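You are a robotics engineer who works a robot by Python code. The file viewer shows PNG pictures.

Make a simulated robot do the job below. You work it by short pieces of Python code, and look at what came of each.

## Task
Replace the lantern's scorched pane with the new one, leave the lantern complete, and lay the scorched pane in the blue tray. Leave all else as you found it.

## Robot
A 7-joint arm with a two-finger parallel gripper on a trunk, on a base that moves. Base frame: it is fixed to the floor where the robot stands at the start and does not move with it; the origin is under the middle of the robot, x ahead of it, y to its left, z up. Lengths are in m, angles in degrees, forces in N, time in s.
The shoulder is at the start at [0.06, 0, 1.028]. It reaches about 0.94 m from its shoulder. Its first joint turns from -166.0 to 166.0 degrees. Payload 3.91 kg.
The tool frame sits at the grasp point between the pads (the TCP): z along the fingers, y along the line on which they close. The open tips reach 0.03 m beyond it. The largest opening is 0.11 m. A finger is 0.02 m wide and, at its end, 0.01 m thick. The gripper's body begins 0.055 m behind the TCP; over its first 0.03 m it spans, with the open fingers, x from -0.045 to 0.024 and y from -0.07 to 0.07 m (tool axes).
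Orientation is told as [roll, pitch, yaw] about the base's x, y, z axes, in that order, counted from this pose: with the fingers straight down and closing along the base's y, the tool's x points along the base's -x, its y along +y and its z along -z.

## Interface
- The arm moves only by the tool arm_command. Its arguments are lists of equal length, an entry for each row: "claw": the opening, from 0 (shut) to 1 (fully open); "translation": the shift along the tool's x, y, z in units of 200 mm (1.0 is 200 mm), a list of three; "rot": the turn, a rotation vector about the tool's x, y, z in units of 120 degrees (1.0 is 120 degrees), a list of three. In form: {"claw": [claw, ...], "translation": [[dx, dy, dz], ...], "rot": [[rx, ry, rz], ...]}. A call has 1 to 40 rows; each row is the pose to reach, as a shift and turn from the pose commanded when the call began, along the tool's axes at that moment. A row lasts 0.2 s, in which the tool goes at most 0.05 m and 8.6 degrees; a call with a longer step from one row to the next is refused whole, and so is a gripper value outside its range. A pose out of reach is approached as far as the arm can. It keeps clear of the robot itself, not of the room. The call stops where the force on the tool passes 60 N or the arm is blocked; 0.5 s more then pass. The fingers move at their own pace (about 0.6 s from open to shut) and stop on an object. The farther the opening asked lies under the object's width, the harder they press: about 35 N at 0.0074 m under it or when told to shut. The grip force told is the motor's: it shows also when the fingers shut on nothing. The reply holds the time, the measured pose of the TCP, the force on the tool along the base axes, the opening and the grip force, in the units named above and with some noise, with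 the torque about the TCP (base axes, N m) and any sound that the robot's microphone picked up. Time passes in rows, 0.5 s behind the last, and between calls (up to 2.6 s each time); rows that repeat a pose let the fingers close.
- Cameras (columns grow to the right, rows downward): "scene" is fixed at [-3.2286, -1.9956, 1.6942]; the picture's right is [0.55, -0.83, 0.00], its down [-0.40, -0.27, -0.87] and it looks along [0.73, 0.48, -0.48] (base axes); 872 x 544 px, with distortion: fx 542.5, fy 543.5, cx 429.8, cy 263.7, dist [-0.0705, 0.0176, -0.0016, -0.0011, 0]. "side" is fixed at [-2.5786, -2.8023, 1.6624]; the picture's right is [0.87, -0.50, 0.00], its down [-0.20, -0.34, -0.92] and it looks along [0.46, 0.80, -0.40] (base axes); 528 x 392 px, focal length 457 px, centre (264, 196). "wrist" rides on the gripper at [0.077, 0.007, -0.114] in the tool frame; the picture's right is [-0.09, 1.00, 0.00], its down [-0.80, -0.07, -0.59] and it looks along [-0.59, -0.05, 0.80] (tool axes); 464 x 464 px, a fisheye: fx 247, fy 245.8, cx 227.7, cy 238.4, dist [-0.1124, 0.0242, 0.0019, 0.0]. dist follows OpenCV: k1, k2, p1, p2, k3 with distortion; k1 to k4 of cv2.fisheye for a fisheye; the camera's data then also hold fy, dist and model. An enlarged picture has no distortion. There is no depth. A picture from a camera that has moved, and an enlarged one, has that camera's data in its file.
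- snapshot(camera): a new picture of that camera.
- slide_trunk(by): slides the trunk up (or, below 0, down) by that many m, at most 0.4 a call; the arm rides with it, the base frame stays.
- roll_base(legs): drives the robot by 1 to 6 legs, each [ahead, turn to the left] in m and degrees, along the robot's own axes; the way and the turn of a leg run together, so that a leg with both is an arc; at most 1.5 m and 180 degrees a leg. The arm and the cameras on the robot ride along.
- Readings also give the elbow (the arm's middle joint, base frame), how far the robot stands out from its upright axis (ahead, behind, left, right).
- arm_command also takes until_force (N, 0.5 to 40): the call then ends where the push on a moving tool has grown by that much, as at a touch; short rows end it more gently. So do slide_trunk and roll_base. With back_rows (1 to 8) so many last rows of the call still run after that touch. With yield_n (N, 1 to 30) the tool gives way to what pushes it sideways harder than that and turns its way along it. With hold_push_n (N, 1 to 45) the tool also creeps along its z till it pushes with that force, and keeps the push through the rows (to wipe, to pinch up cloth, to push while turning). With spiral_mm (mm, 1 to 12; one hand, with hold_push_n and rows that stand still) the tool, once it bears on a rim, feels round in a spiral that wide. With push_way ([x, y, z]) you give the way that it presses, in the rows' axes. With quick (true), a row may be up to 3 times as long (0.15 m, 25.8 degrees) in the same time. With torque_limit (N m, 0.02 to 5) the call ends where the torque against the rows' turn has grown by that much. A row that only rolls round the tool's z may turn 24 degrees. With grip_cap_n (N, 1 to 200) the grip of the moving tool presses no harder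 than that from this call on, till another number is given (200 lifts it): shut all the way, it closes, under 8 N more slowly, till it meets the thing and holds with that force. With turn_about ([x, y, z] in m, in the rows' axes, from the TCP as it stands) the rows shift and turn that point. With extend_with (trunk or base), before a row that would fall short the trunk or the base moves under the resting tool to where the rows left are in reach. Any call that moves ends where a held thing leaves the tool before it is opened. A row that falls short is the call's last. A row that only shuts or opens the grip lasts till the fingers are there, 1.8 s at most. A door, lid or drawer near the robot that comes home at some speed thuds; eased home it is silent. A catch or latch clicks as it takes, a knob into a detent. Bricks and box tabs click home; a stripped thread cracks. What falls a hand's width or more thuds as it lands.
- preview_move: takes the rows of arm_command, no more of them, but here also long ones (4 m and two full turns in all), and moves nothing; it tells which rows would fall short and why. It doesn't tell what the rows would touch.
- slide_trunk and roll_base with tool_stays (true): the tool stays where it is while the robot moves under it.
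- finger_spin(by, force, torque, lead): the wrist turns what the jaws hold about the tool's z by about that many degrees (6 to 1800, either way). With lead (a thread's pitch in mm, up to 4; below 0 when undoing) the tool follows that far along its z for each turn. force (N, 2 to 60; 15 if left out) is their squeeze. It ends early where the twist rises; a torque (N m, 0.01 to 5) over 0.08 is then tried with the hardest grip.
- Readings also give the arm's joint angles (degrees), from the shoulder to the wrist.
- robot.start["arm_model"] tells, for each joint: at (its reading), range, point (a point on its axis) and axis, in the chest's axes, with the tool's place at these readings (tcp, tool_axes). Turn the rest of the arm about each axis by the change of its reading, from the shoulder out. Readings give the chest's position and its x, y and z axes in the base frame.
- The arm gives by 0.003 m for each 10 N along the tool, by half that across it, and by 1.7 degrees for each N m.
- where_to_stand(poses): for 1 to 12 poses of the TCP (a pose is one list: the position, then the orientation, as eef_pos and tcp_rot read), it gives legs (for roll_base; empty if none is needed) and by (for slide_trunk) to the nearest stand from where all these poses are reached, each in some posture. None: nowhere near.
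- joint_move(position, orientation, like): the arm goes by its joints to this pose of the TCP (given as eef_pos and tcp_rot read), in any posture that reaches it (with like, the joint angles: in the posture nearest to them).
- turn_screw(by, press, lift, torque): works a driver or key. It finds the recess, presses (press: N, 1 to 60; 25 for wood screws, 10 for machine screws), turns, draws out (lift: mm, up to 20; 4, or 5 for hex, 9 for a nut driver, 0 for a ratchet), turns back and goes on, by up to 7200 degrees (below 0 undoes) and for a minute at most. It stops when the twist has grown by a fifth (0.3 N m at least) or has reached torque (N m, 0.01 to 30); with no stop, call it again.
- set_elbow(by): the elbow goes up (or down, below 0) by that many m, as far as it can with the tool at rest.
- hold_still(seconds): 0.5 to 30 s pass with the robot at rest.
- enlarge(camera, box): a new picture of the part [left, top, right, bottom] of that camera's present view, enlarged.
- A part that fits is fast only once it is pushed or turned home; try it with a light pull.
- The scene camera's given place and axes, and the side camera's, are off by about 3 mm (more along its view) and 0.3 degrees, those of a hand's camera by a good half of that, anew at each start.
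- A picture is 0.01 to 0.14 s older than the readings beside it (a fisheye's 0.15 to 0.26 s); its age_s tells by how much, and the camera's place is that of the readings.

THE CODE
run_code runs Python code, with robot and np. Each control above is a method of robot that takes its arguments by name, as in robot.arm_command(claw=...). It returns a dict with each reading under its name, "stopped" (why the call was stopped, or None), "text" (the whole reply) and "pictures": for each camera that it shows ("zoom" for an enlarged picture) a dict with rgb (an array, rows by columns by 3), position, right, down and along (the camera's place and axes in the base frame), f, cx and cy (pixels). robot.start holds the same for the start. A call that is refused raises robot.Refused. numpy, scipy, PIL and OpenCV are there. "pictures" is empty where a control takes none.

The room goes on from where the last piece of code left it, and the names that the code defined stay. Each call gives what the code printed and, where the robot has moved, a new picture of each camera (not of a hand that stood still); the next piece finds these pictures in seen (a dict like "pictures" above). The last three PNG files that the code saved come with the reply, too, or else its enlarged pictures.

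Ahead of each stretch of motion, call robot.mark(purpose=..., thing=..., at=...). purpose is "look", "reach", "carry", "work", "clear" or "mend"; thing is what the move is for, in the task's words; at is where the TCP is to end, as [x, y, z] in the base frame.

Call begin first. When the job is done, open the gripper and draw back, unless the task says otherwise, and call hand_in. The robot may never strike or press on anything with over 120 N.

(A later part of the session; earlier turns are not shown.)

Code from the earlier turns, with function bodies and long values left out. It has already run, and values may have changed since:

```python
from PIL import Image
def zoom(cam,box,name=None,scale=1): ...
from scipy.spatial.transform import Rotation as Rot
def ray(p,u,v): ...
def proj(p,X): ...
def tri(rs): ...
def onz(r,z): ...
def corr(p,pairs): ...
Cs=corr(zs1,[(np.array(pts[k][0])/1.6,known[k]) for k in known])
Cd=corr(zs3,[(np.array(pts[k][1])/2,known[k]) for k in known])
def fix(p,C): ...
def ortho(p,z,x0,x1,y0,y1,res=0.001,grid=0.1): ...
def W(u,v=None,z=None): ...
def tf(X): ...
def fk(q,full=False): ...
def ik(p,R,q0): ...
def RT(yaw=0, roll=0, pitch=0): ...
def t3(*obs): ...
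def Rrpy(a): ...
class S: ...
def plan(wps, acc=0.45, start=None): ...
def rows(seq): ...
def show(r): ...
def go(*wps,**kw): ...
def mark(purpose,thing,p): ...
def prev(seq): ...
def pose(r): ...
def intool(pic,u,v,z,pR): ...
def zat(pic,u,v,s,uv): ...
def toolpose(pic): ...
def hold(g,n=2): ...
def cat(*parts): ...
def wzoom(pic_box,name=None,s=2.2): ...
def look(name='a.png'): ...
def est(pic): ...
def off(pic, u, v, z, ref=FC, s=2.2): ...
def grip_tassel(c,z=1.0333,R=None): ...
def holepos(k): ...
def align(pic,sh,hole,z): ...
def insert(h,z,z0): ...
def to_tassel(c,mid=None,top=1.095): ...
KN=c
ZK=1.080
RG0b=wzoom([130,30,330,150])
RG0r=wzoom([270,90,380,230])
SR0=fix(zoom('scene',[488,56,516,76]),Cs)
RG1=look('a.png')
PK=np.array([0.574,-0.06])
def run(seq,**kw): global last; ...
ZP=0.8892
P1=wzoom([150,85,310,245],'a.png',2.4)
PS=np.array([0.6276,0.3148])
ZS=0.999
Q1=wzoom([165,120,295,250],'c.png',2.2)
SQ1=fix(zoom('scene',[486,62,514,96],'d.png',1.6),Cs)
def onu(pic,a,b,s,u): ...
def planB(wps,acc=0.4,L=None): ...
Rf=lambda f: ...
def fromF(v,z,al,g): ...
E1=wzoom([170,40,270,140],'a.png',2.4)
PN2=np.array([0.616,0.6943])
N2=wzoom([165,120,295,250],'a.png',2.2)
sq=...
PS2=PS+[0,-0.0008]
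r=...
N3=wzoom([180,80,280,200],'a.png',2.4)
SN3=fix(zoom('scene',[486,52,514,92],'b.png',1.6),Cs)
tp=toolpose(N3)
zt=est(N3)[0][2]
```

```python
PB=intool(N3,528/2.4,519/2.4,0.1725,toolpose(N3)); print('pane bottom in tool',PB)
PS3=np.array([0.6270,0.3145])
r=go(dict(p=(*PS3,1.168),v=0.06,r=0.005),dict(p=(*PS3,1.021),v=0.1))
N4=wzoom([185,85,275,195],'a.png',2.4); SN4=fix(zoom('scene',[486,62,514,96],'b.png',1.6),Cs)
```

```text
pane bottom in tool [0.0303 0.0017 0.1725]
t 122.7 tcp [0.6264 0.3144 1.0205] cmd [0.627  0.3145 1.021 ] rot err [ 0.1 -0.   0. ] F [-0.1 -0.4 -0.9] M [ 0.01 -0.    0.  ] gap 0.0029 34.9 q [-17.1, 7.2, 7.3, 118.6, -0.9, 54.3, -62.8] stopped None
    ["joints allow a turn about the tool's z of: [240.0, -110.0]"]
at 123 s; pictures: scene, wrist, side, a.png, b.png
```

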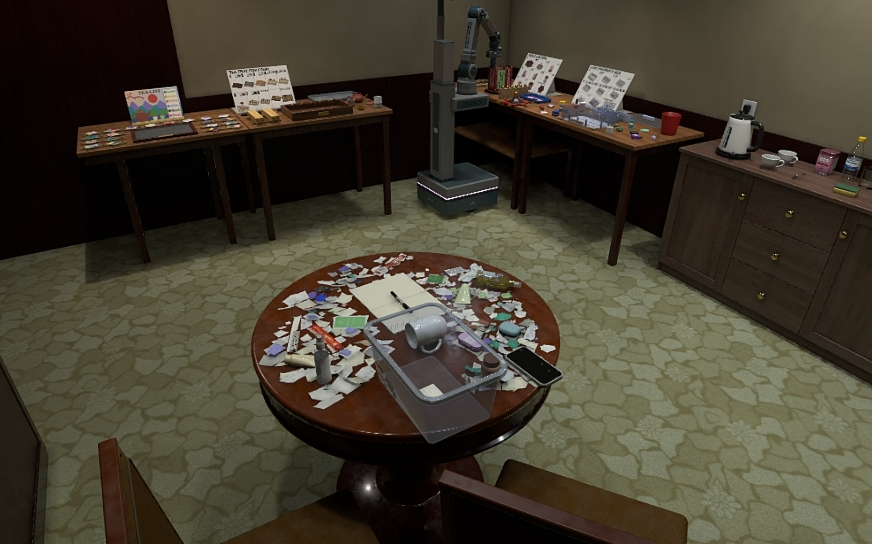

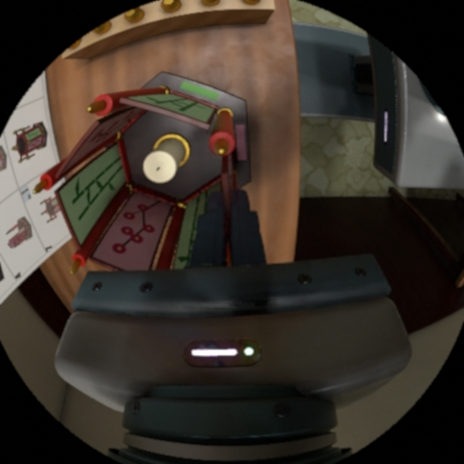

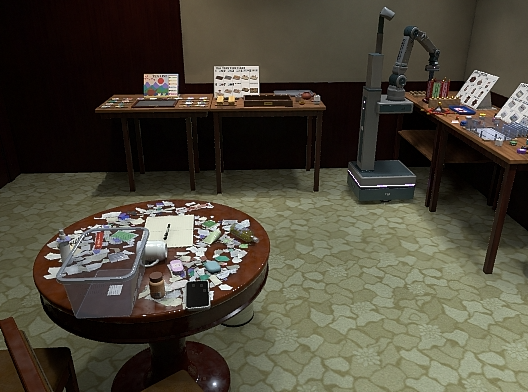

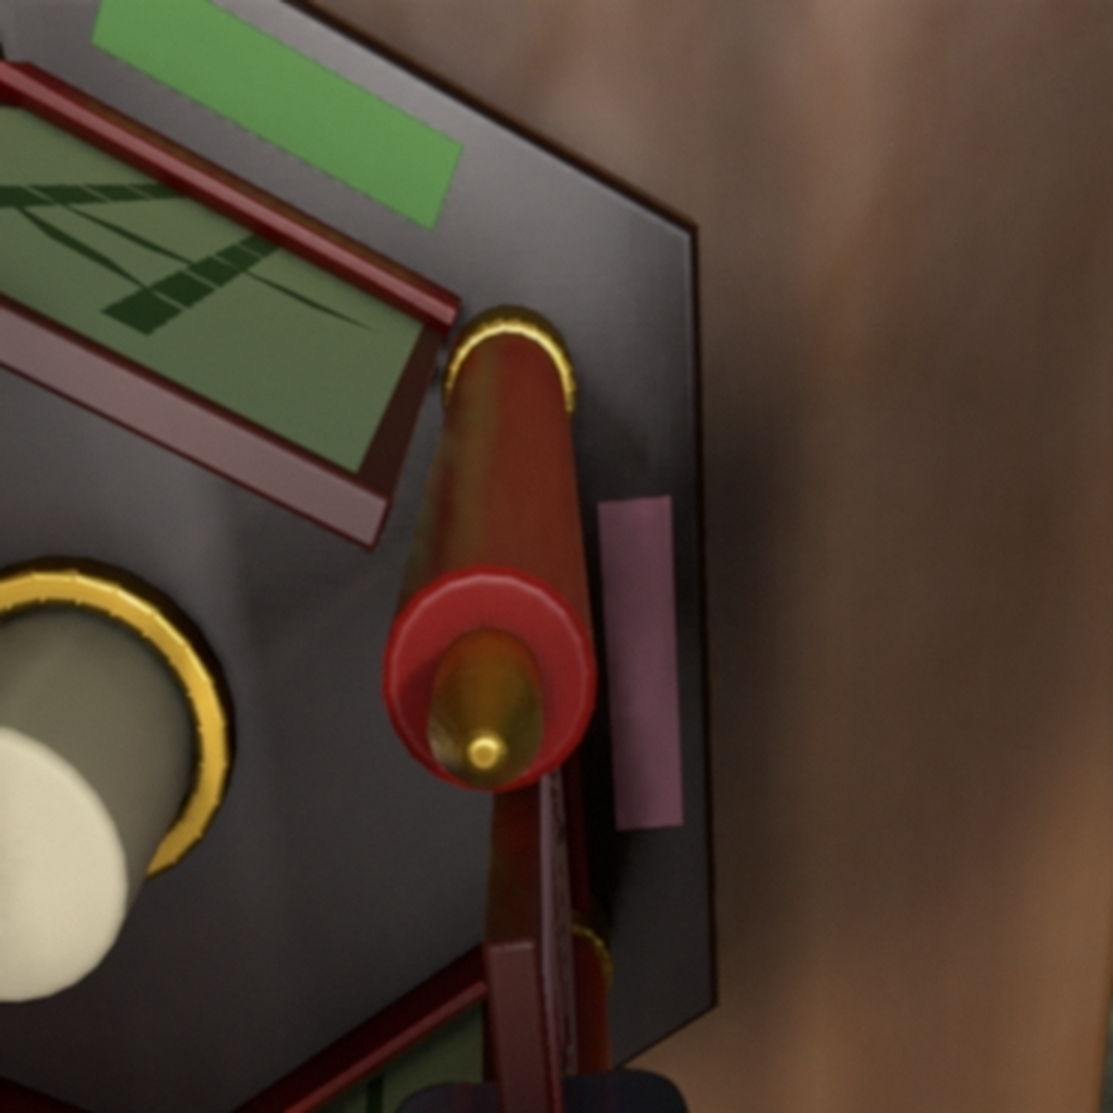

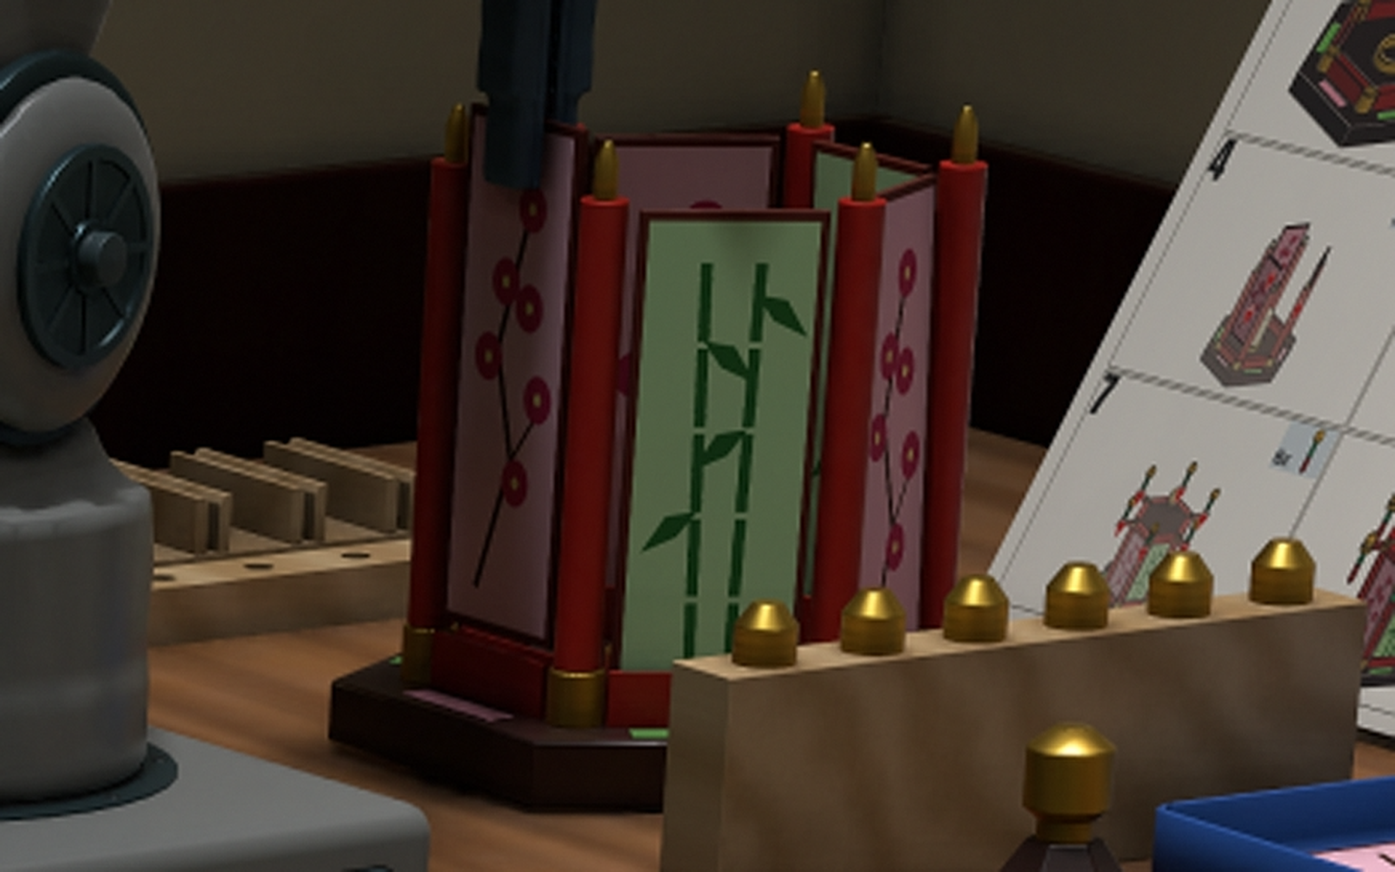

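```python
tp=toolpose(N4); zt=est(N4)[0][2]; print(tf(tp[0]))
print('collar',intool(N4,510/2.4,383/2.4,zt-0.8415,tp),'label',intool(N4,642/2.4,668/2.4,zt-0.8245,tp),'post',intool(N4,489/2.4,677/2.4,zt-0.992,tp),'pane bottom',PB)
print('old: label',intool(Q1,593/2.2,224/2.2,1.0285-0.8245,toolpose(Q1)))
print('E1: label',tf(onz(ray(E1,707/2.4,718/2.4),0.8245)),'collar',tf(onz(ray(E1,605/2.4,450/2.4),0.8415)),tf(onz(ray(E1,643/2.4,962/2.4),0.8415)))
print('scene new',onu(SN4,443,615,1.6,0.6262),onu(SN4,548,641,1.6,0.6262),'stem',onu(SN4,476,586,1.6,0.6262))
print('scene old',onu(SQ1,453,591,1.6,0.6262),'stem',onu(SQ1,486,562,1.6,0.6262),'stem up',onu(SN3,525,277,1.6,0.6262))
```

```text
[0.6266 0.3138 1.0216]
collar [0.0433 0.0007 0.1796] label [-0.0001  0.0175  0.1966] post [0.0419 0.0006 0.0291] pane bottom [0.0303 0.0017 0.1725]
old: label [0.0002 0.0187 0.204 ]
E1: label [0.6087 0.3138 0.8245] collar [0.6257 0.2712 0.8415] [0.6265 0.356  0.8415]
scene new [0.6262 0.3486 0.847 ] [0.6262 0.2882 0.8487] stem [0.6262 0.3306 0.8595]
scene old [0.6262 0.3436 0.8557] stem [0.6262 0.3257 0.8682] stem up [0.6262 0.3261 1.0172]
at 123 s; pictures: none, as the robot has not moved
```

```python
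PS4=np.array([0.6282,0.3137])
r=go(dict(p=(*PS4,1.018),v=0.015,r=0.001),dict(p=(*PS4,0.995),v=0.015),until_force=3)
N5=wzoom([185,85,275,195],'a.png',2.4); SN5=fix(zoom('scene',[486,62,514,96],'b.png',1.6),Cs)
print(tf(toolpose(N5)[0]))
```

```text
t 125.2 tcp [0.6289 0.3146 0.9977] cmd [0.6282 0.3137 0.9977] rot err [ 0.1 -0.   0. ] F [ 0.8 -0.2  1. ] M [-0.01  0.06 -0.02] gap 0.0029 34.6 q [-17.0, 9.3, 7.3, 120.2, -1.3, 50.6, -62.6] stopped stopped in row 9: the force on the tool changed by as much as was asked; the commanded pose now lies on the row's line, as far along as the tool got
    ["joints allow a turn about the tool's z of: [240.0, -110.0]", "stopped in row 9: the force on the tool changed by as much as was asked; the commanded pose now lies on the row's line, as far along as the tool got"]
[0.6293 0.3144 0.998 ]
at 125 s; pictures: scene, wrist, side, a.png, b.png
```

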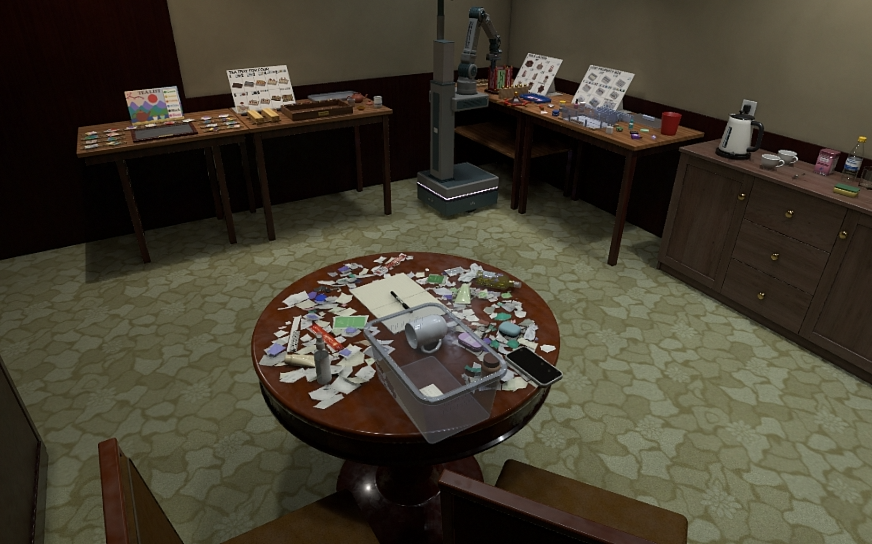

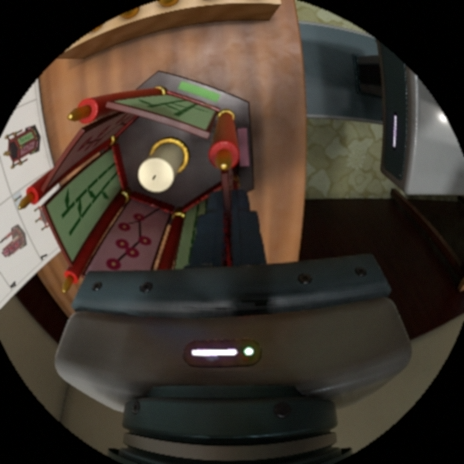

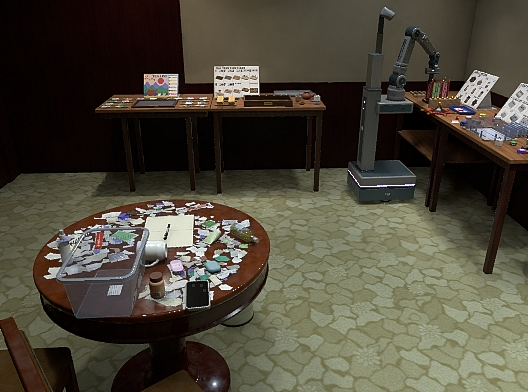

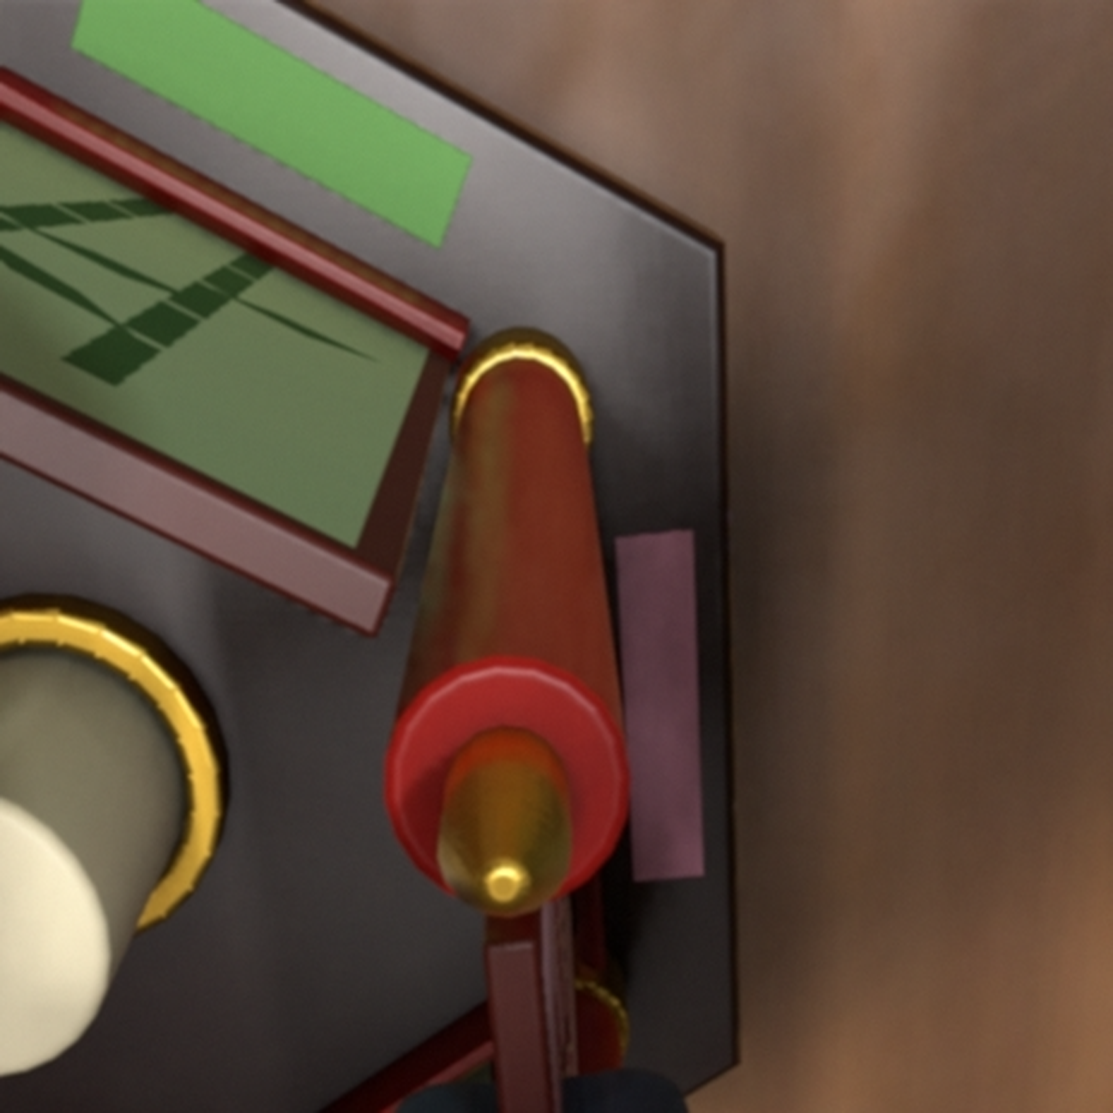

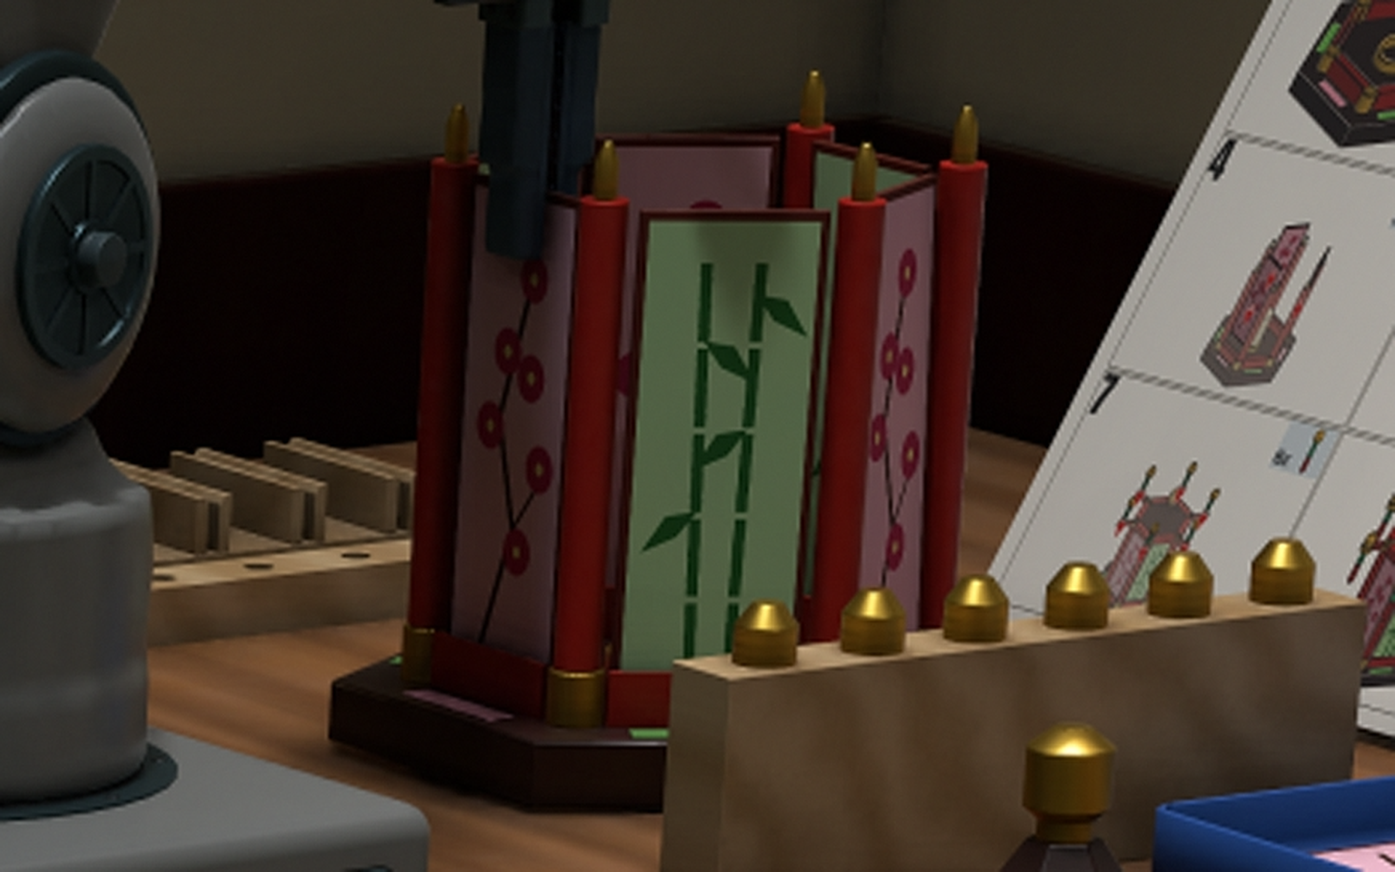

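```python
mark('clear','new pane',(*PS4,1.05)); run(hold(0.012,1)+hold(0.024,1))
mark('reach','lantern roof',(*PK,ZP))
r=go(dict(p=(*PS4,1.025),v=0.12,r=0),dict(p=(*PS4,1.075),r=0.04),dict(p=(*PK,1.06),R=RT(90),g=0.05,r=0.11),dict(p=(*PK,0.93)))
R1=look(); SR2=fix(zoom('scene',[486,62,530,106],'b.png',1.6),Cs)
```

```text
t 126.3 tcp [0.629  0.3147 0.9986] cmd [0.6282 0.3137 0.9977] rot err [ 0.1 -0.   0. ] F [ 0.7  0.4 -0.9] M [ 0.01 -0.    0.01] gap 0.0238 0.1 q [-17.0, 9.4, 7.2, 120.1, -1.4, 50.6, -62.7] stopped None
    ['mean force: [-0.04, -0.22, 0.05]', "joints allow a turn about the tool's z of: [240.0, -110.0]"]
t 129.9 tcp [ 0.5747 -0.062   0.9307] cmd [ 0.574 -0.06   0.93 ] rot err [-0.  -0.1  0. ] F [ 0.3 -0.3  0.2] M [0.02 0.02 0.  ] gap 0.0494 0.1 q [15.4, 13.6, -23.3, 130.0, 8.9, 37.8, -133.1] stopped None
    ["joints allow a turn about the tool's z of: [360.0, -40.0]"]
at 130 s; pictures: scene, wrist, side, a.png, b.png
```

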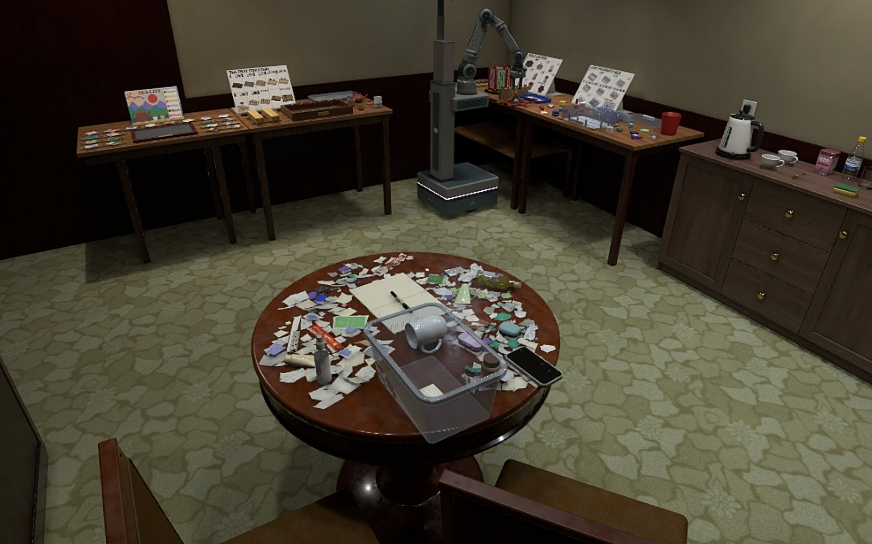

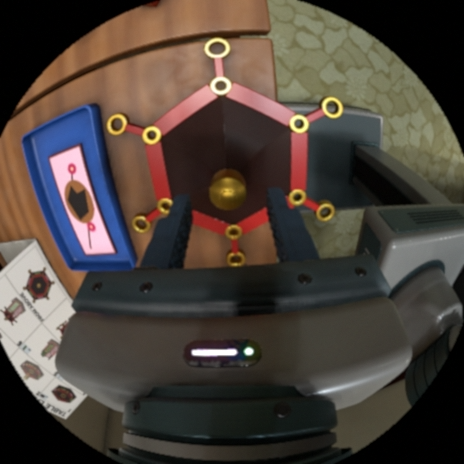

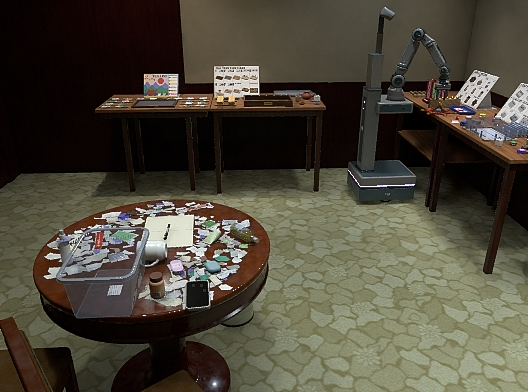

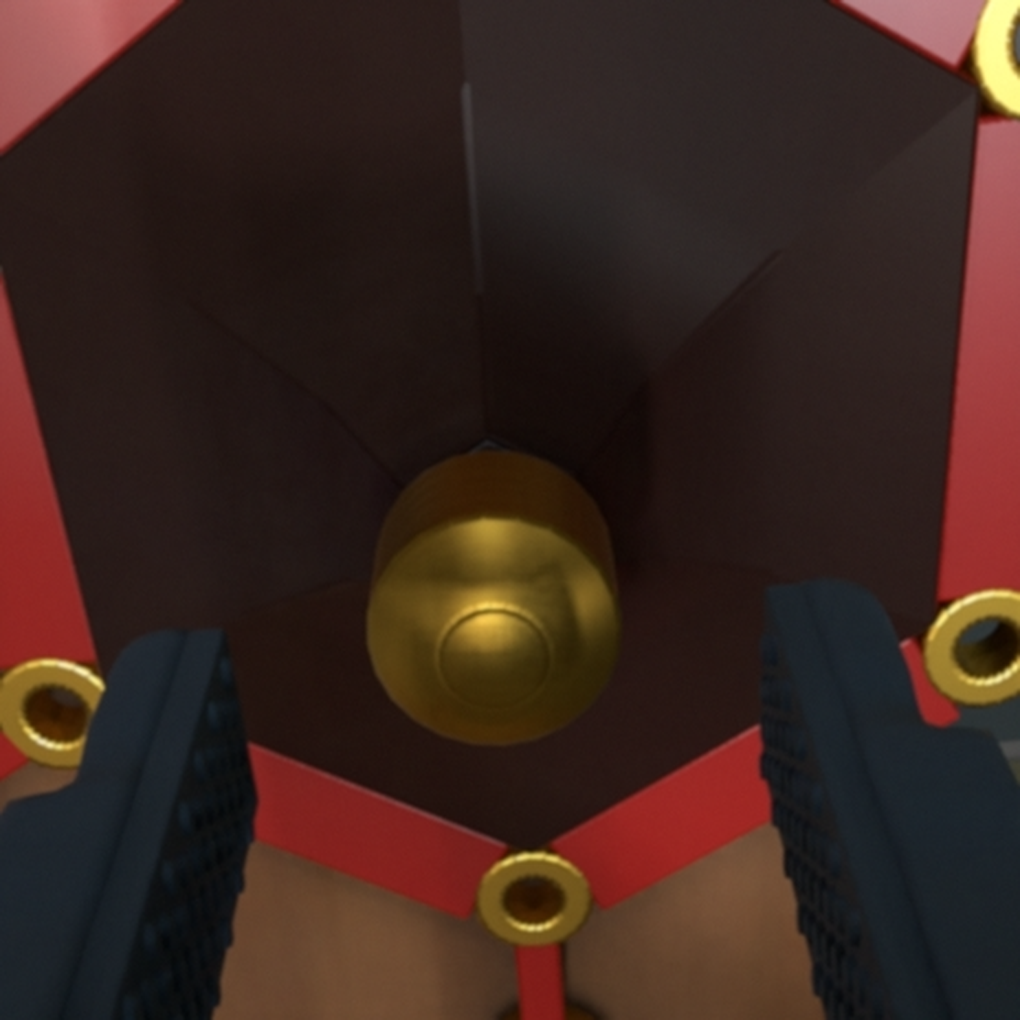

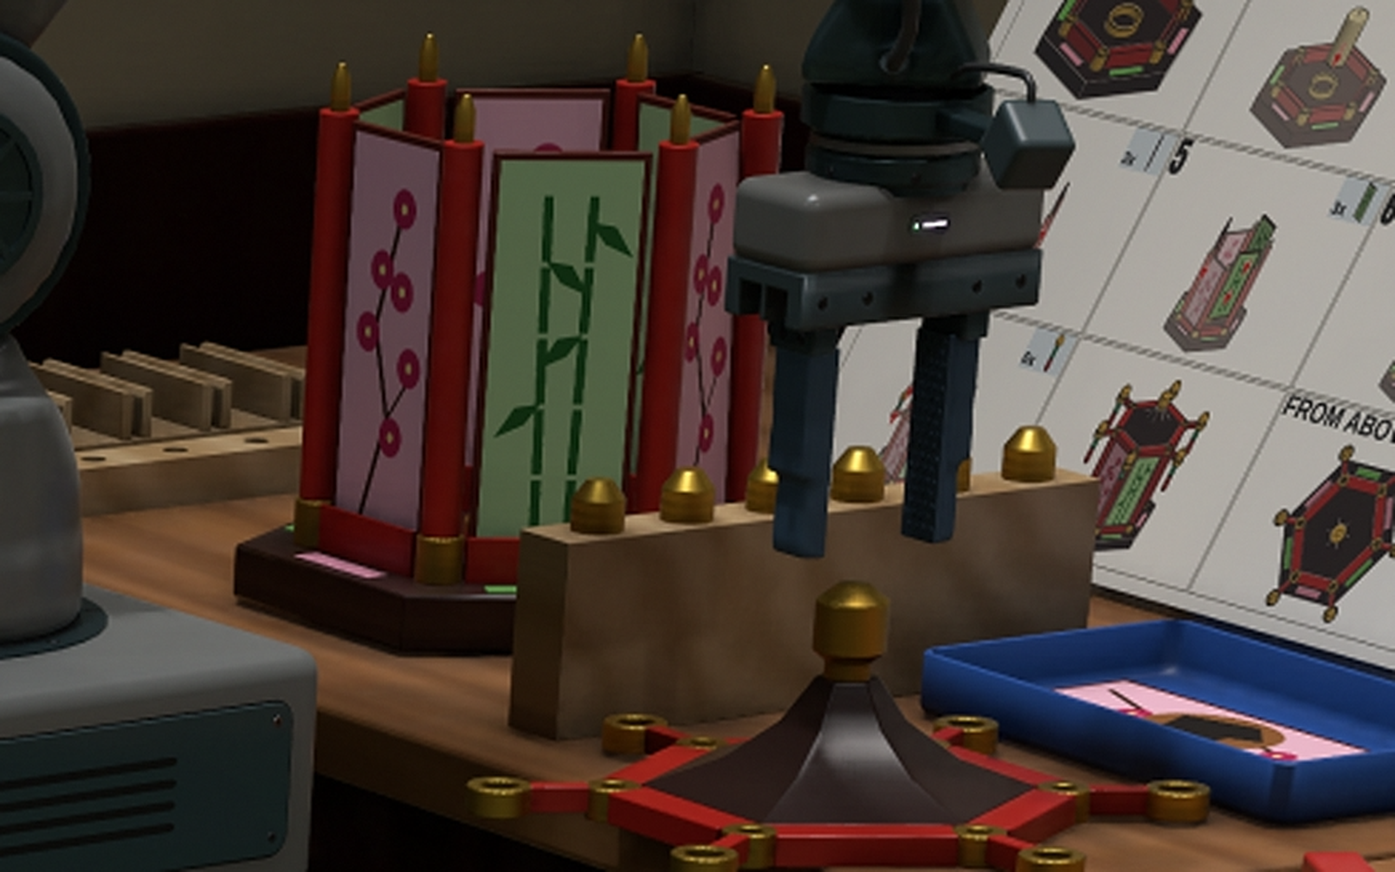

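```python
c=off(R1,494,631,0.879); print(intool(RG1,507/2.2,835/2.2,1.0805-1.0707,toolpose(RG1)))
assert np.linalg.norm(c-PK)<0.004
r=run(cat([dict(p=(*c,0.91),v=0.1,r=0.008),dict(p=(*c,0.8888),g=0.042,v=0.1)],('g',0.0225,3)))
assert 0.026<r['finger_gap']<0.029
mark('carry','lantern roof',(*KN,ZK))
r=run(plan([dict(p=(*c,0.92),v=0.08,r=0),dict(p=(*c,1.145),r=0.12),dict(p=(*KN,1.145),r=0.03),dict(p=(*KN,1.108),v=0.08)],acc=0.35))
R2=look(); R2w=robot.snapshot(camera='wrist')['pictures']['wrist']; R2b=wzoom([130,30,330,150]); R2l=wzoom([100,100,200,240]); R2r=wzoom([270,90,380,230])
SR3=fix(zoom('scene',[488,56,516,76],'b.png',1.6),Cs)
def pair(a,b,name,s=1.5):
    Image.fromarray(np.hstack([a['rgb'],b['rgb']])).resize((int(928*s),int(464*s)),Image.LANCZOS).save(name)
pair(RG0b,R2b,'a.png'); pair(RG0r,R2r,'c.png')
```

```text
in tool [-0.0035  0.0002  0.051 ] z cam/read/cmd 0.9293 0.9307 0.93 shift [0.0009 0.002 ] -> cmd [ 0.5749 -0.058 ]
[-0.0032  0.0013  0.0098]
t 132.0 tcp [ 0.5762 -0.0588  0.8899] cmd [ 0.5749 -0.058   0.8888] rot err [ 0.1 -0.1 -0.1] F [-0.8  0.6  2.3] M [-0.04  0.17 -0.05] gap 0.0274 20.6 q [17.7, 18.9, -20.5, 131.9, 13.1, 31.0, -136.3] stopped None
    ['mean force: [-0.13, -0.45, 0.47]', "joints allow a turn about the tool's z of: [360.0, -110.0]"]
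t 136.6 tcp [0.7022 0.3128 1.1082] cmd [0.7011 0.3133 1.108 ] rot err [ 0.   0.  -0.1] F [-0.   0.1 -2.8] M [0.01 0.03 0.  ] gap 0.0274 21.3 q [-13.8, 11.9, 6.8, 97.1, -1.4, 70.9, -66.9] stopped None
    ["joints allow a turn about the tool's z of: [250.0, -110.0]"]
at 137 s; pictures: scene, wrist, side, b.png, a.png, c.png
```

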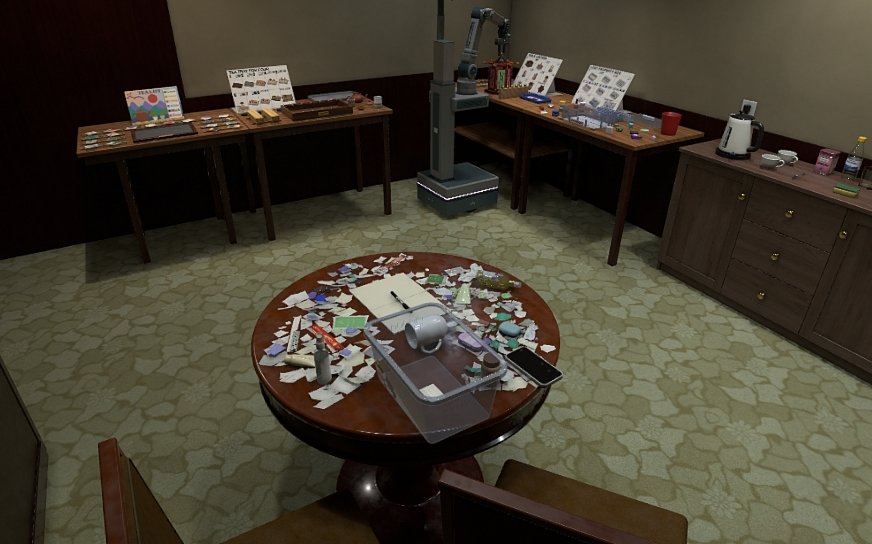

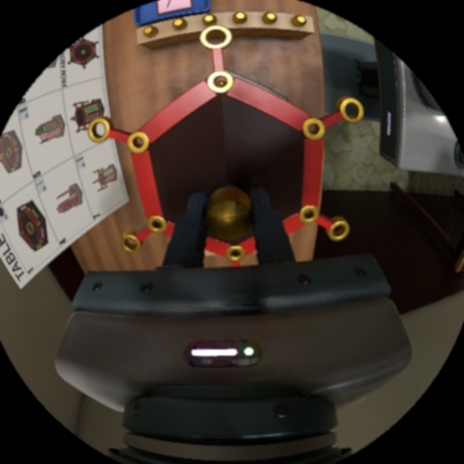

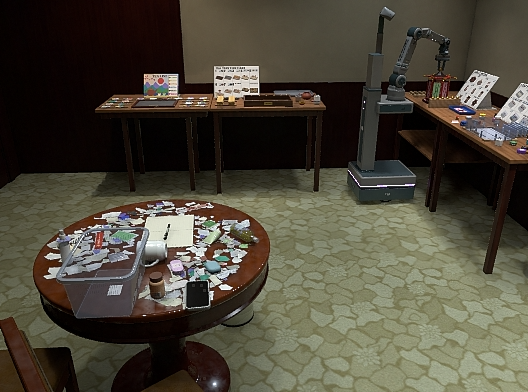

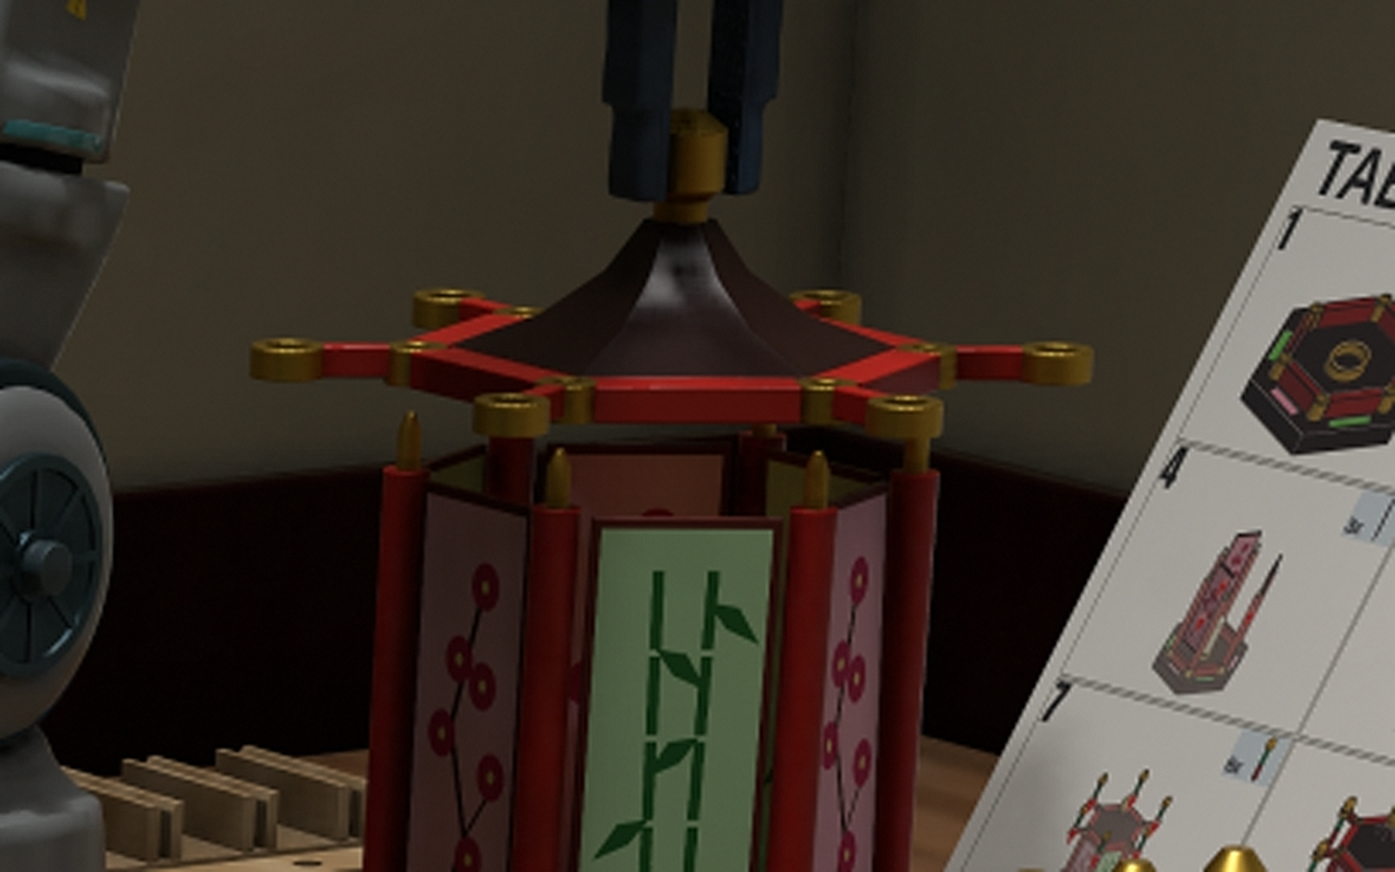

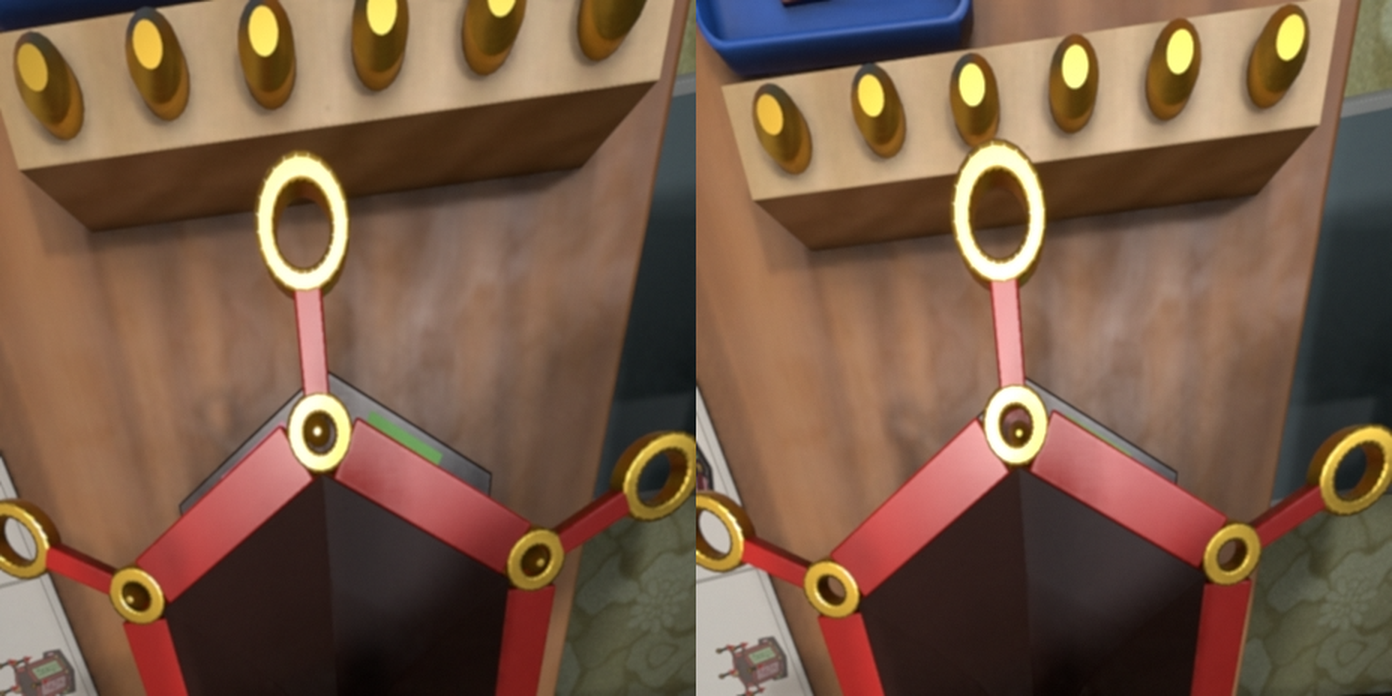

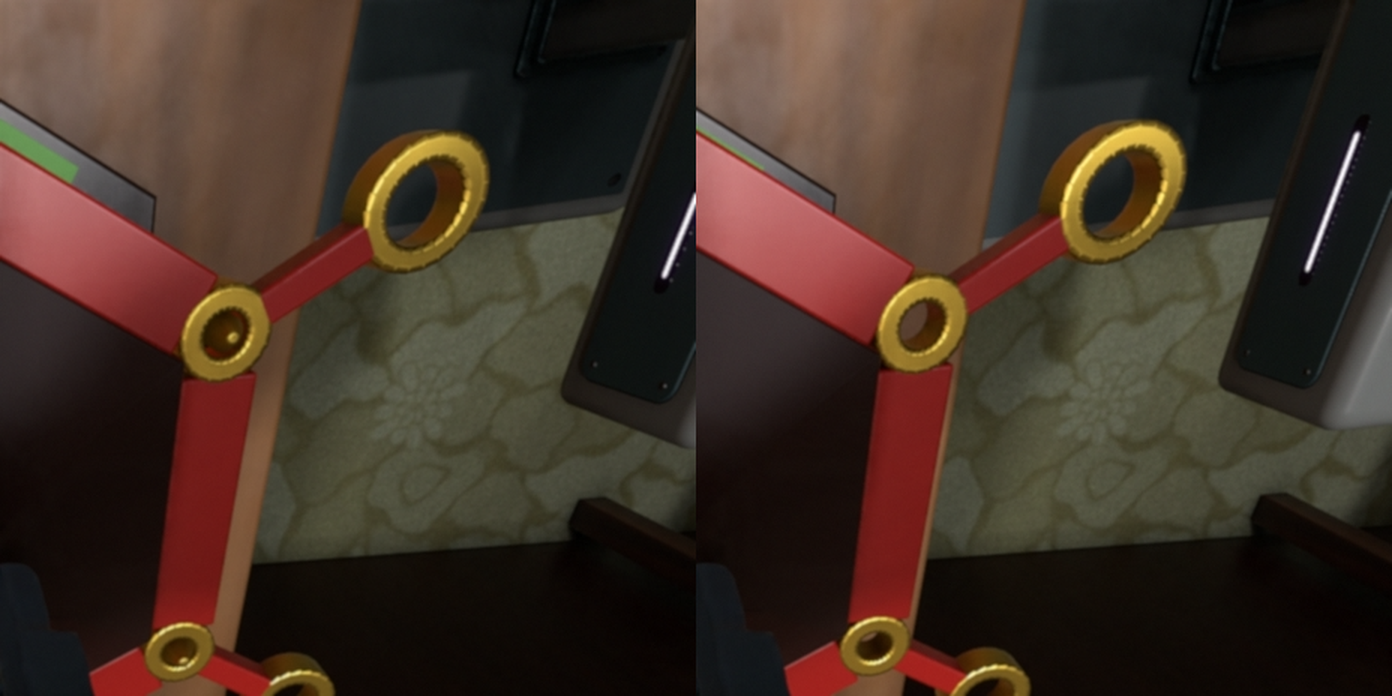

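```python
zs=1.0805-1.002
for n,a,b in[('right',(320,432),(1015-696,425)),('back',(137,596),(831-696,589)),('front',(536,559),(1232-696,553))]:
    print(n,intool(RG0b,a[0]/1.5,a[1]/1.5,zs,toolpose(RG0b)),intool(R2b,b[0]/1.5,b[1]/1.5,zs+0.0005,toolpose(R2b)))
for n,a,b in[('front',(225,332),(922-696,324)),('frontL',(180,651),(874-696,645))]:
    print(n,intool(RG0r,a[0]/1.5,a[1]/1.5,zs,toolpose(RG0r)),intool(R2r,b[0]/1.5,b[1]/1.5,zs+0.0005,toolpose(R2r)))
print('tip then',intool(RG0b,317/1.5,431/1.5,1.0805-1.011,toolpose(RG0b)),'tip now',intool(R2b,(1019-696)/1.5,433/1.5,1.1082-1.011,toolpose(R2b)))
print(tf(toolpose(RG0b)[0]),tf(toolpose(R2b)[0]))
```

```text
right [0.082  0.002  0.0785] [0.0838 0.0018 0.079 ]
back [ 0.0398 -0.0718  0.0785] [ 0.0422 -0.0719  0.079 ]
front [0.0392 0.0755 0.0785] [0.0411 0.0753 0.079 ]
front [0.0392 0.0752 0.0785] [0.0408 0.0754 0.079 ]
frontL [-0.046   0.0751  0.0785] [-0.0442  0.0745  0.079 ]
tip then [0.0821 0.0013 0.0695] tip now [0.0821 0.0025 0.0972]
[0.7025 0.3122 1.0795] [0.7022 0.3128 1.1077]
at 137 s; pictures: none, as the robot has not moved
```

```python
KN2=np.array([0.7005,0.3151])
r=go(dict(p=(*KN2,1.104),v=0.02,r=0.001),dict(p=(*KN2,1.076),v=0.018),until_force=6)
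R3b=wzoom([130,30,330,150]); SR4=fix(zoom('scene',[488,56,516,76]),Cs)
print(tf(toolpose(R3b)[0]))
pair(RG0b,R3b,'a.png')
Image.fromarray(np.vstack([SR0['rgb'][170:420,100:760],SR4['rgb'][170:420,100:760]])).resize((1320,1000),Image.LANCZOS).save('b.png')
```

```text
t 139.3 tcp [0.7007 0.3142 1.0809] cmd [0.7005 0.3151 1.0809] rot err [-0.  -0.1 -0.1] F [-0.2 -0.1 -2.7] M [-0.08 -0.02  0.04] gap 0.0274 21.9 q [-14.0, 13.0, 7.0, 100.2, -1.6, 66.8, -66.5] stopped stopped in row 10: the force on the tool changed by as much as was asked; the commanded pose now lies on the row's line, as far along as the tool got
    ["joints allow a turn about the tool's z of: [250.0, -110.0]", "stopped in row 10: the force on the tool changed by as much as was asked; the commanded pose now lies on the row's line, as far along as the tool got"]
[0.7029 0.3147 1.0813]
at 139 s; pictures: scene, wrist, side, a.png, b.png
```

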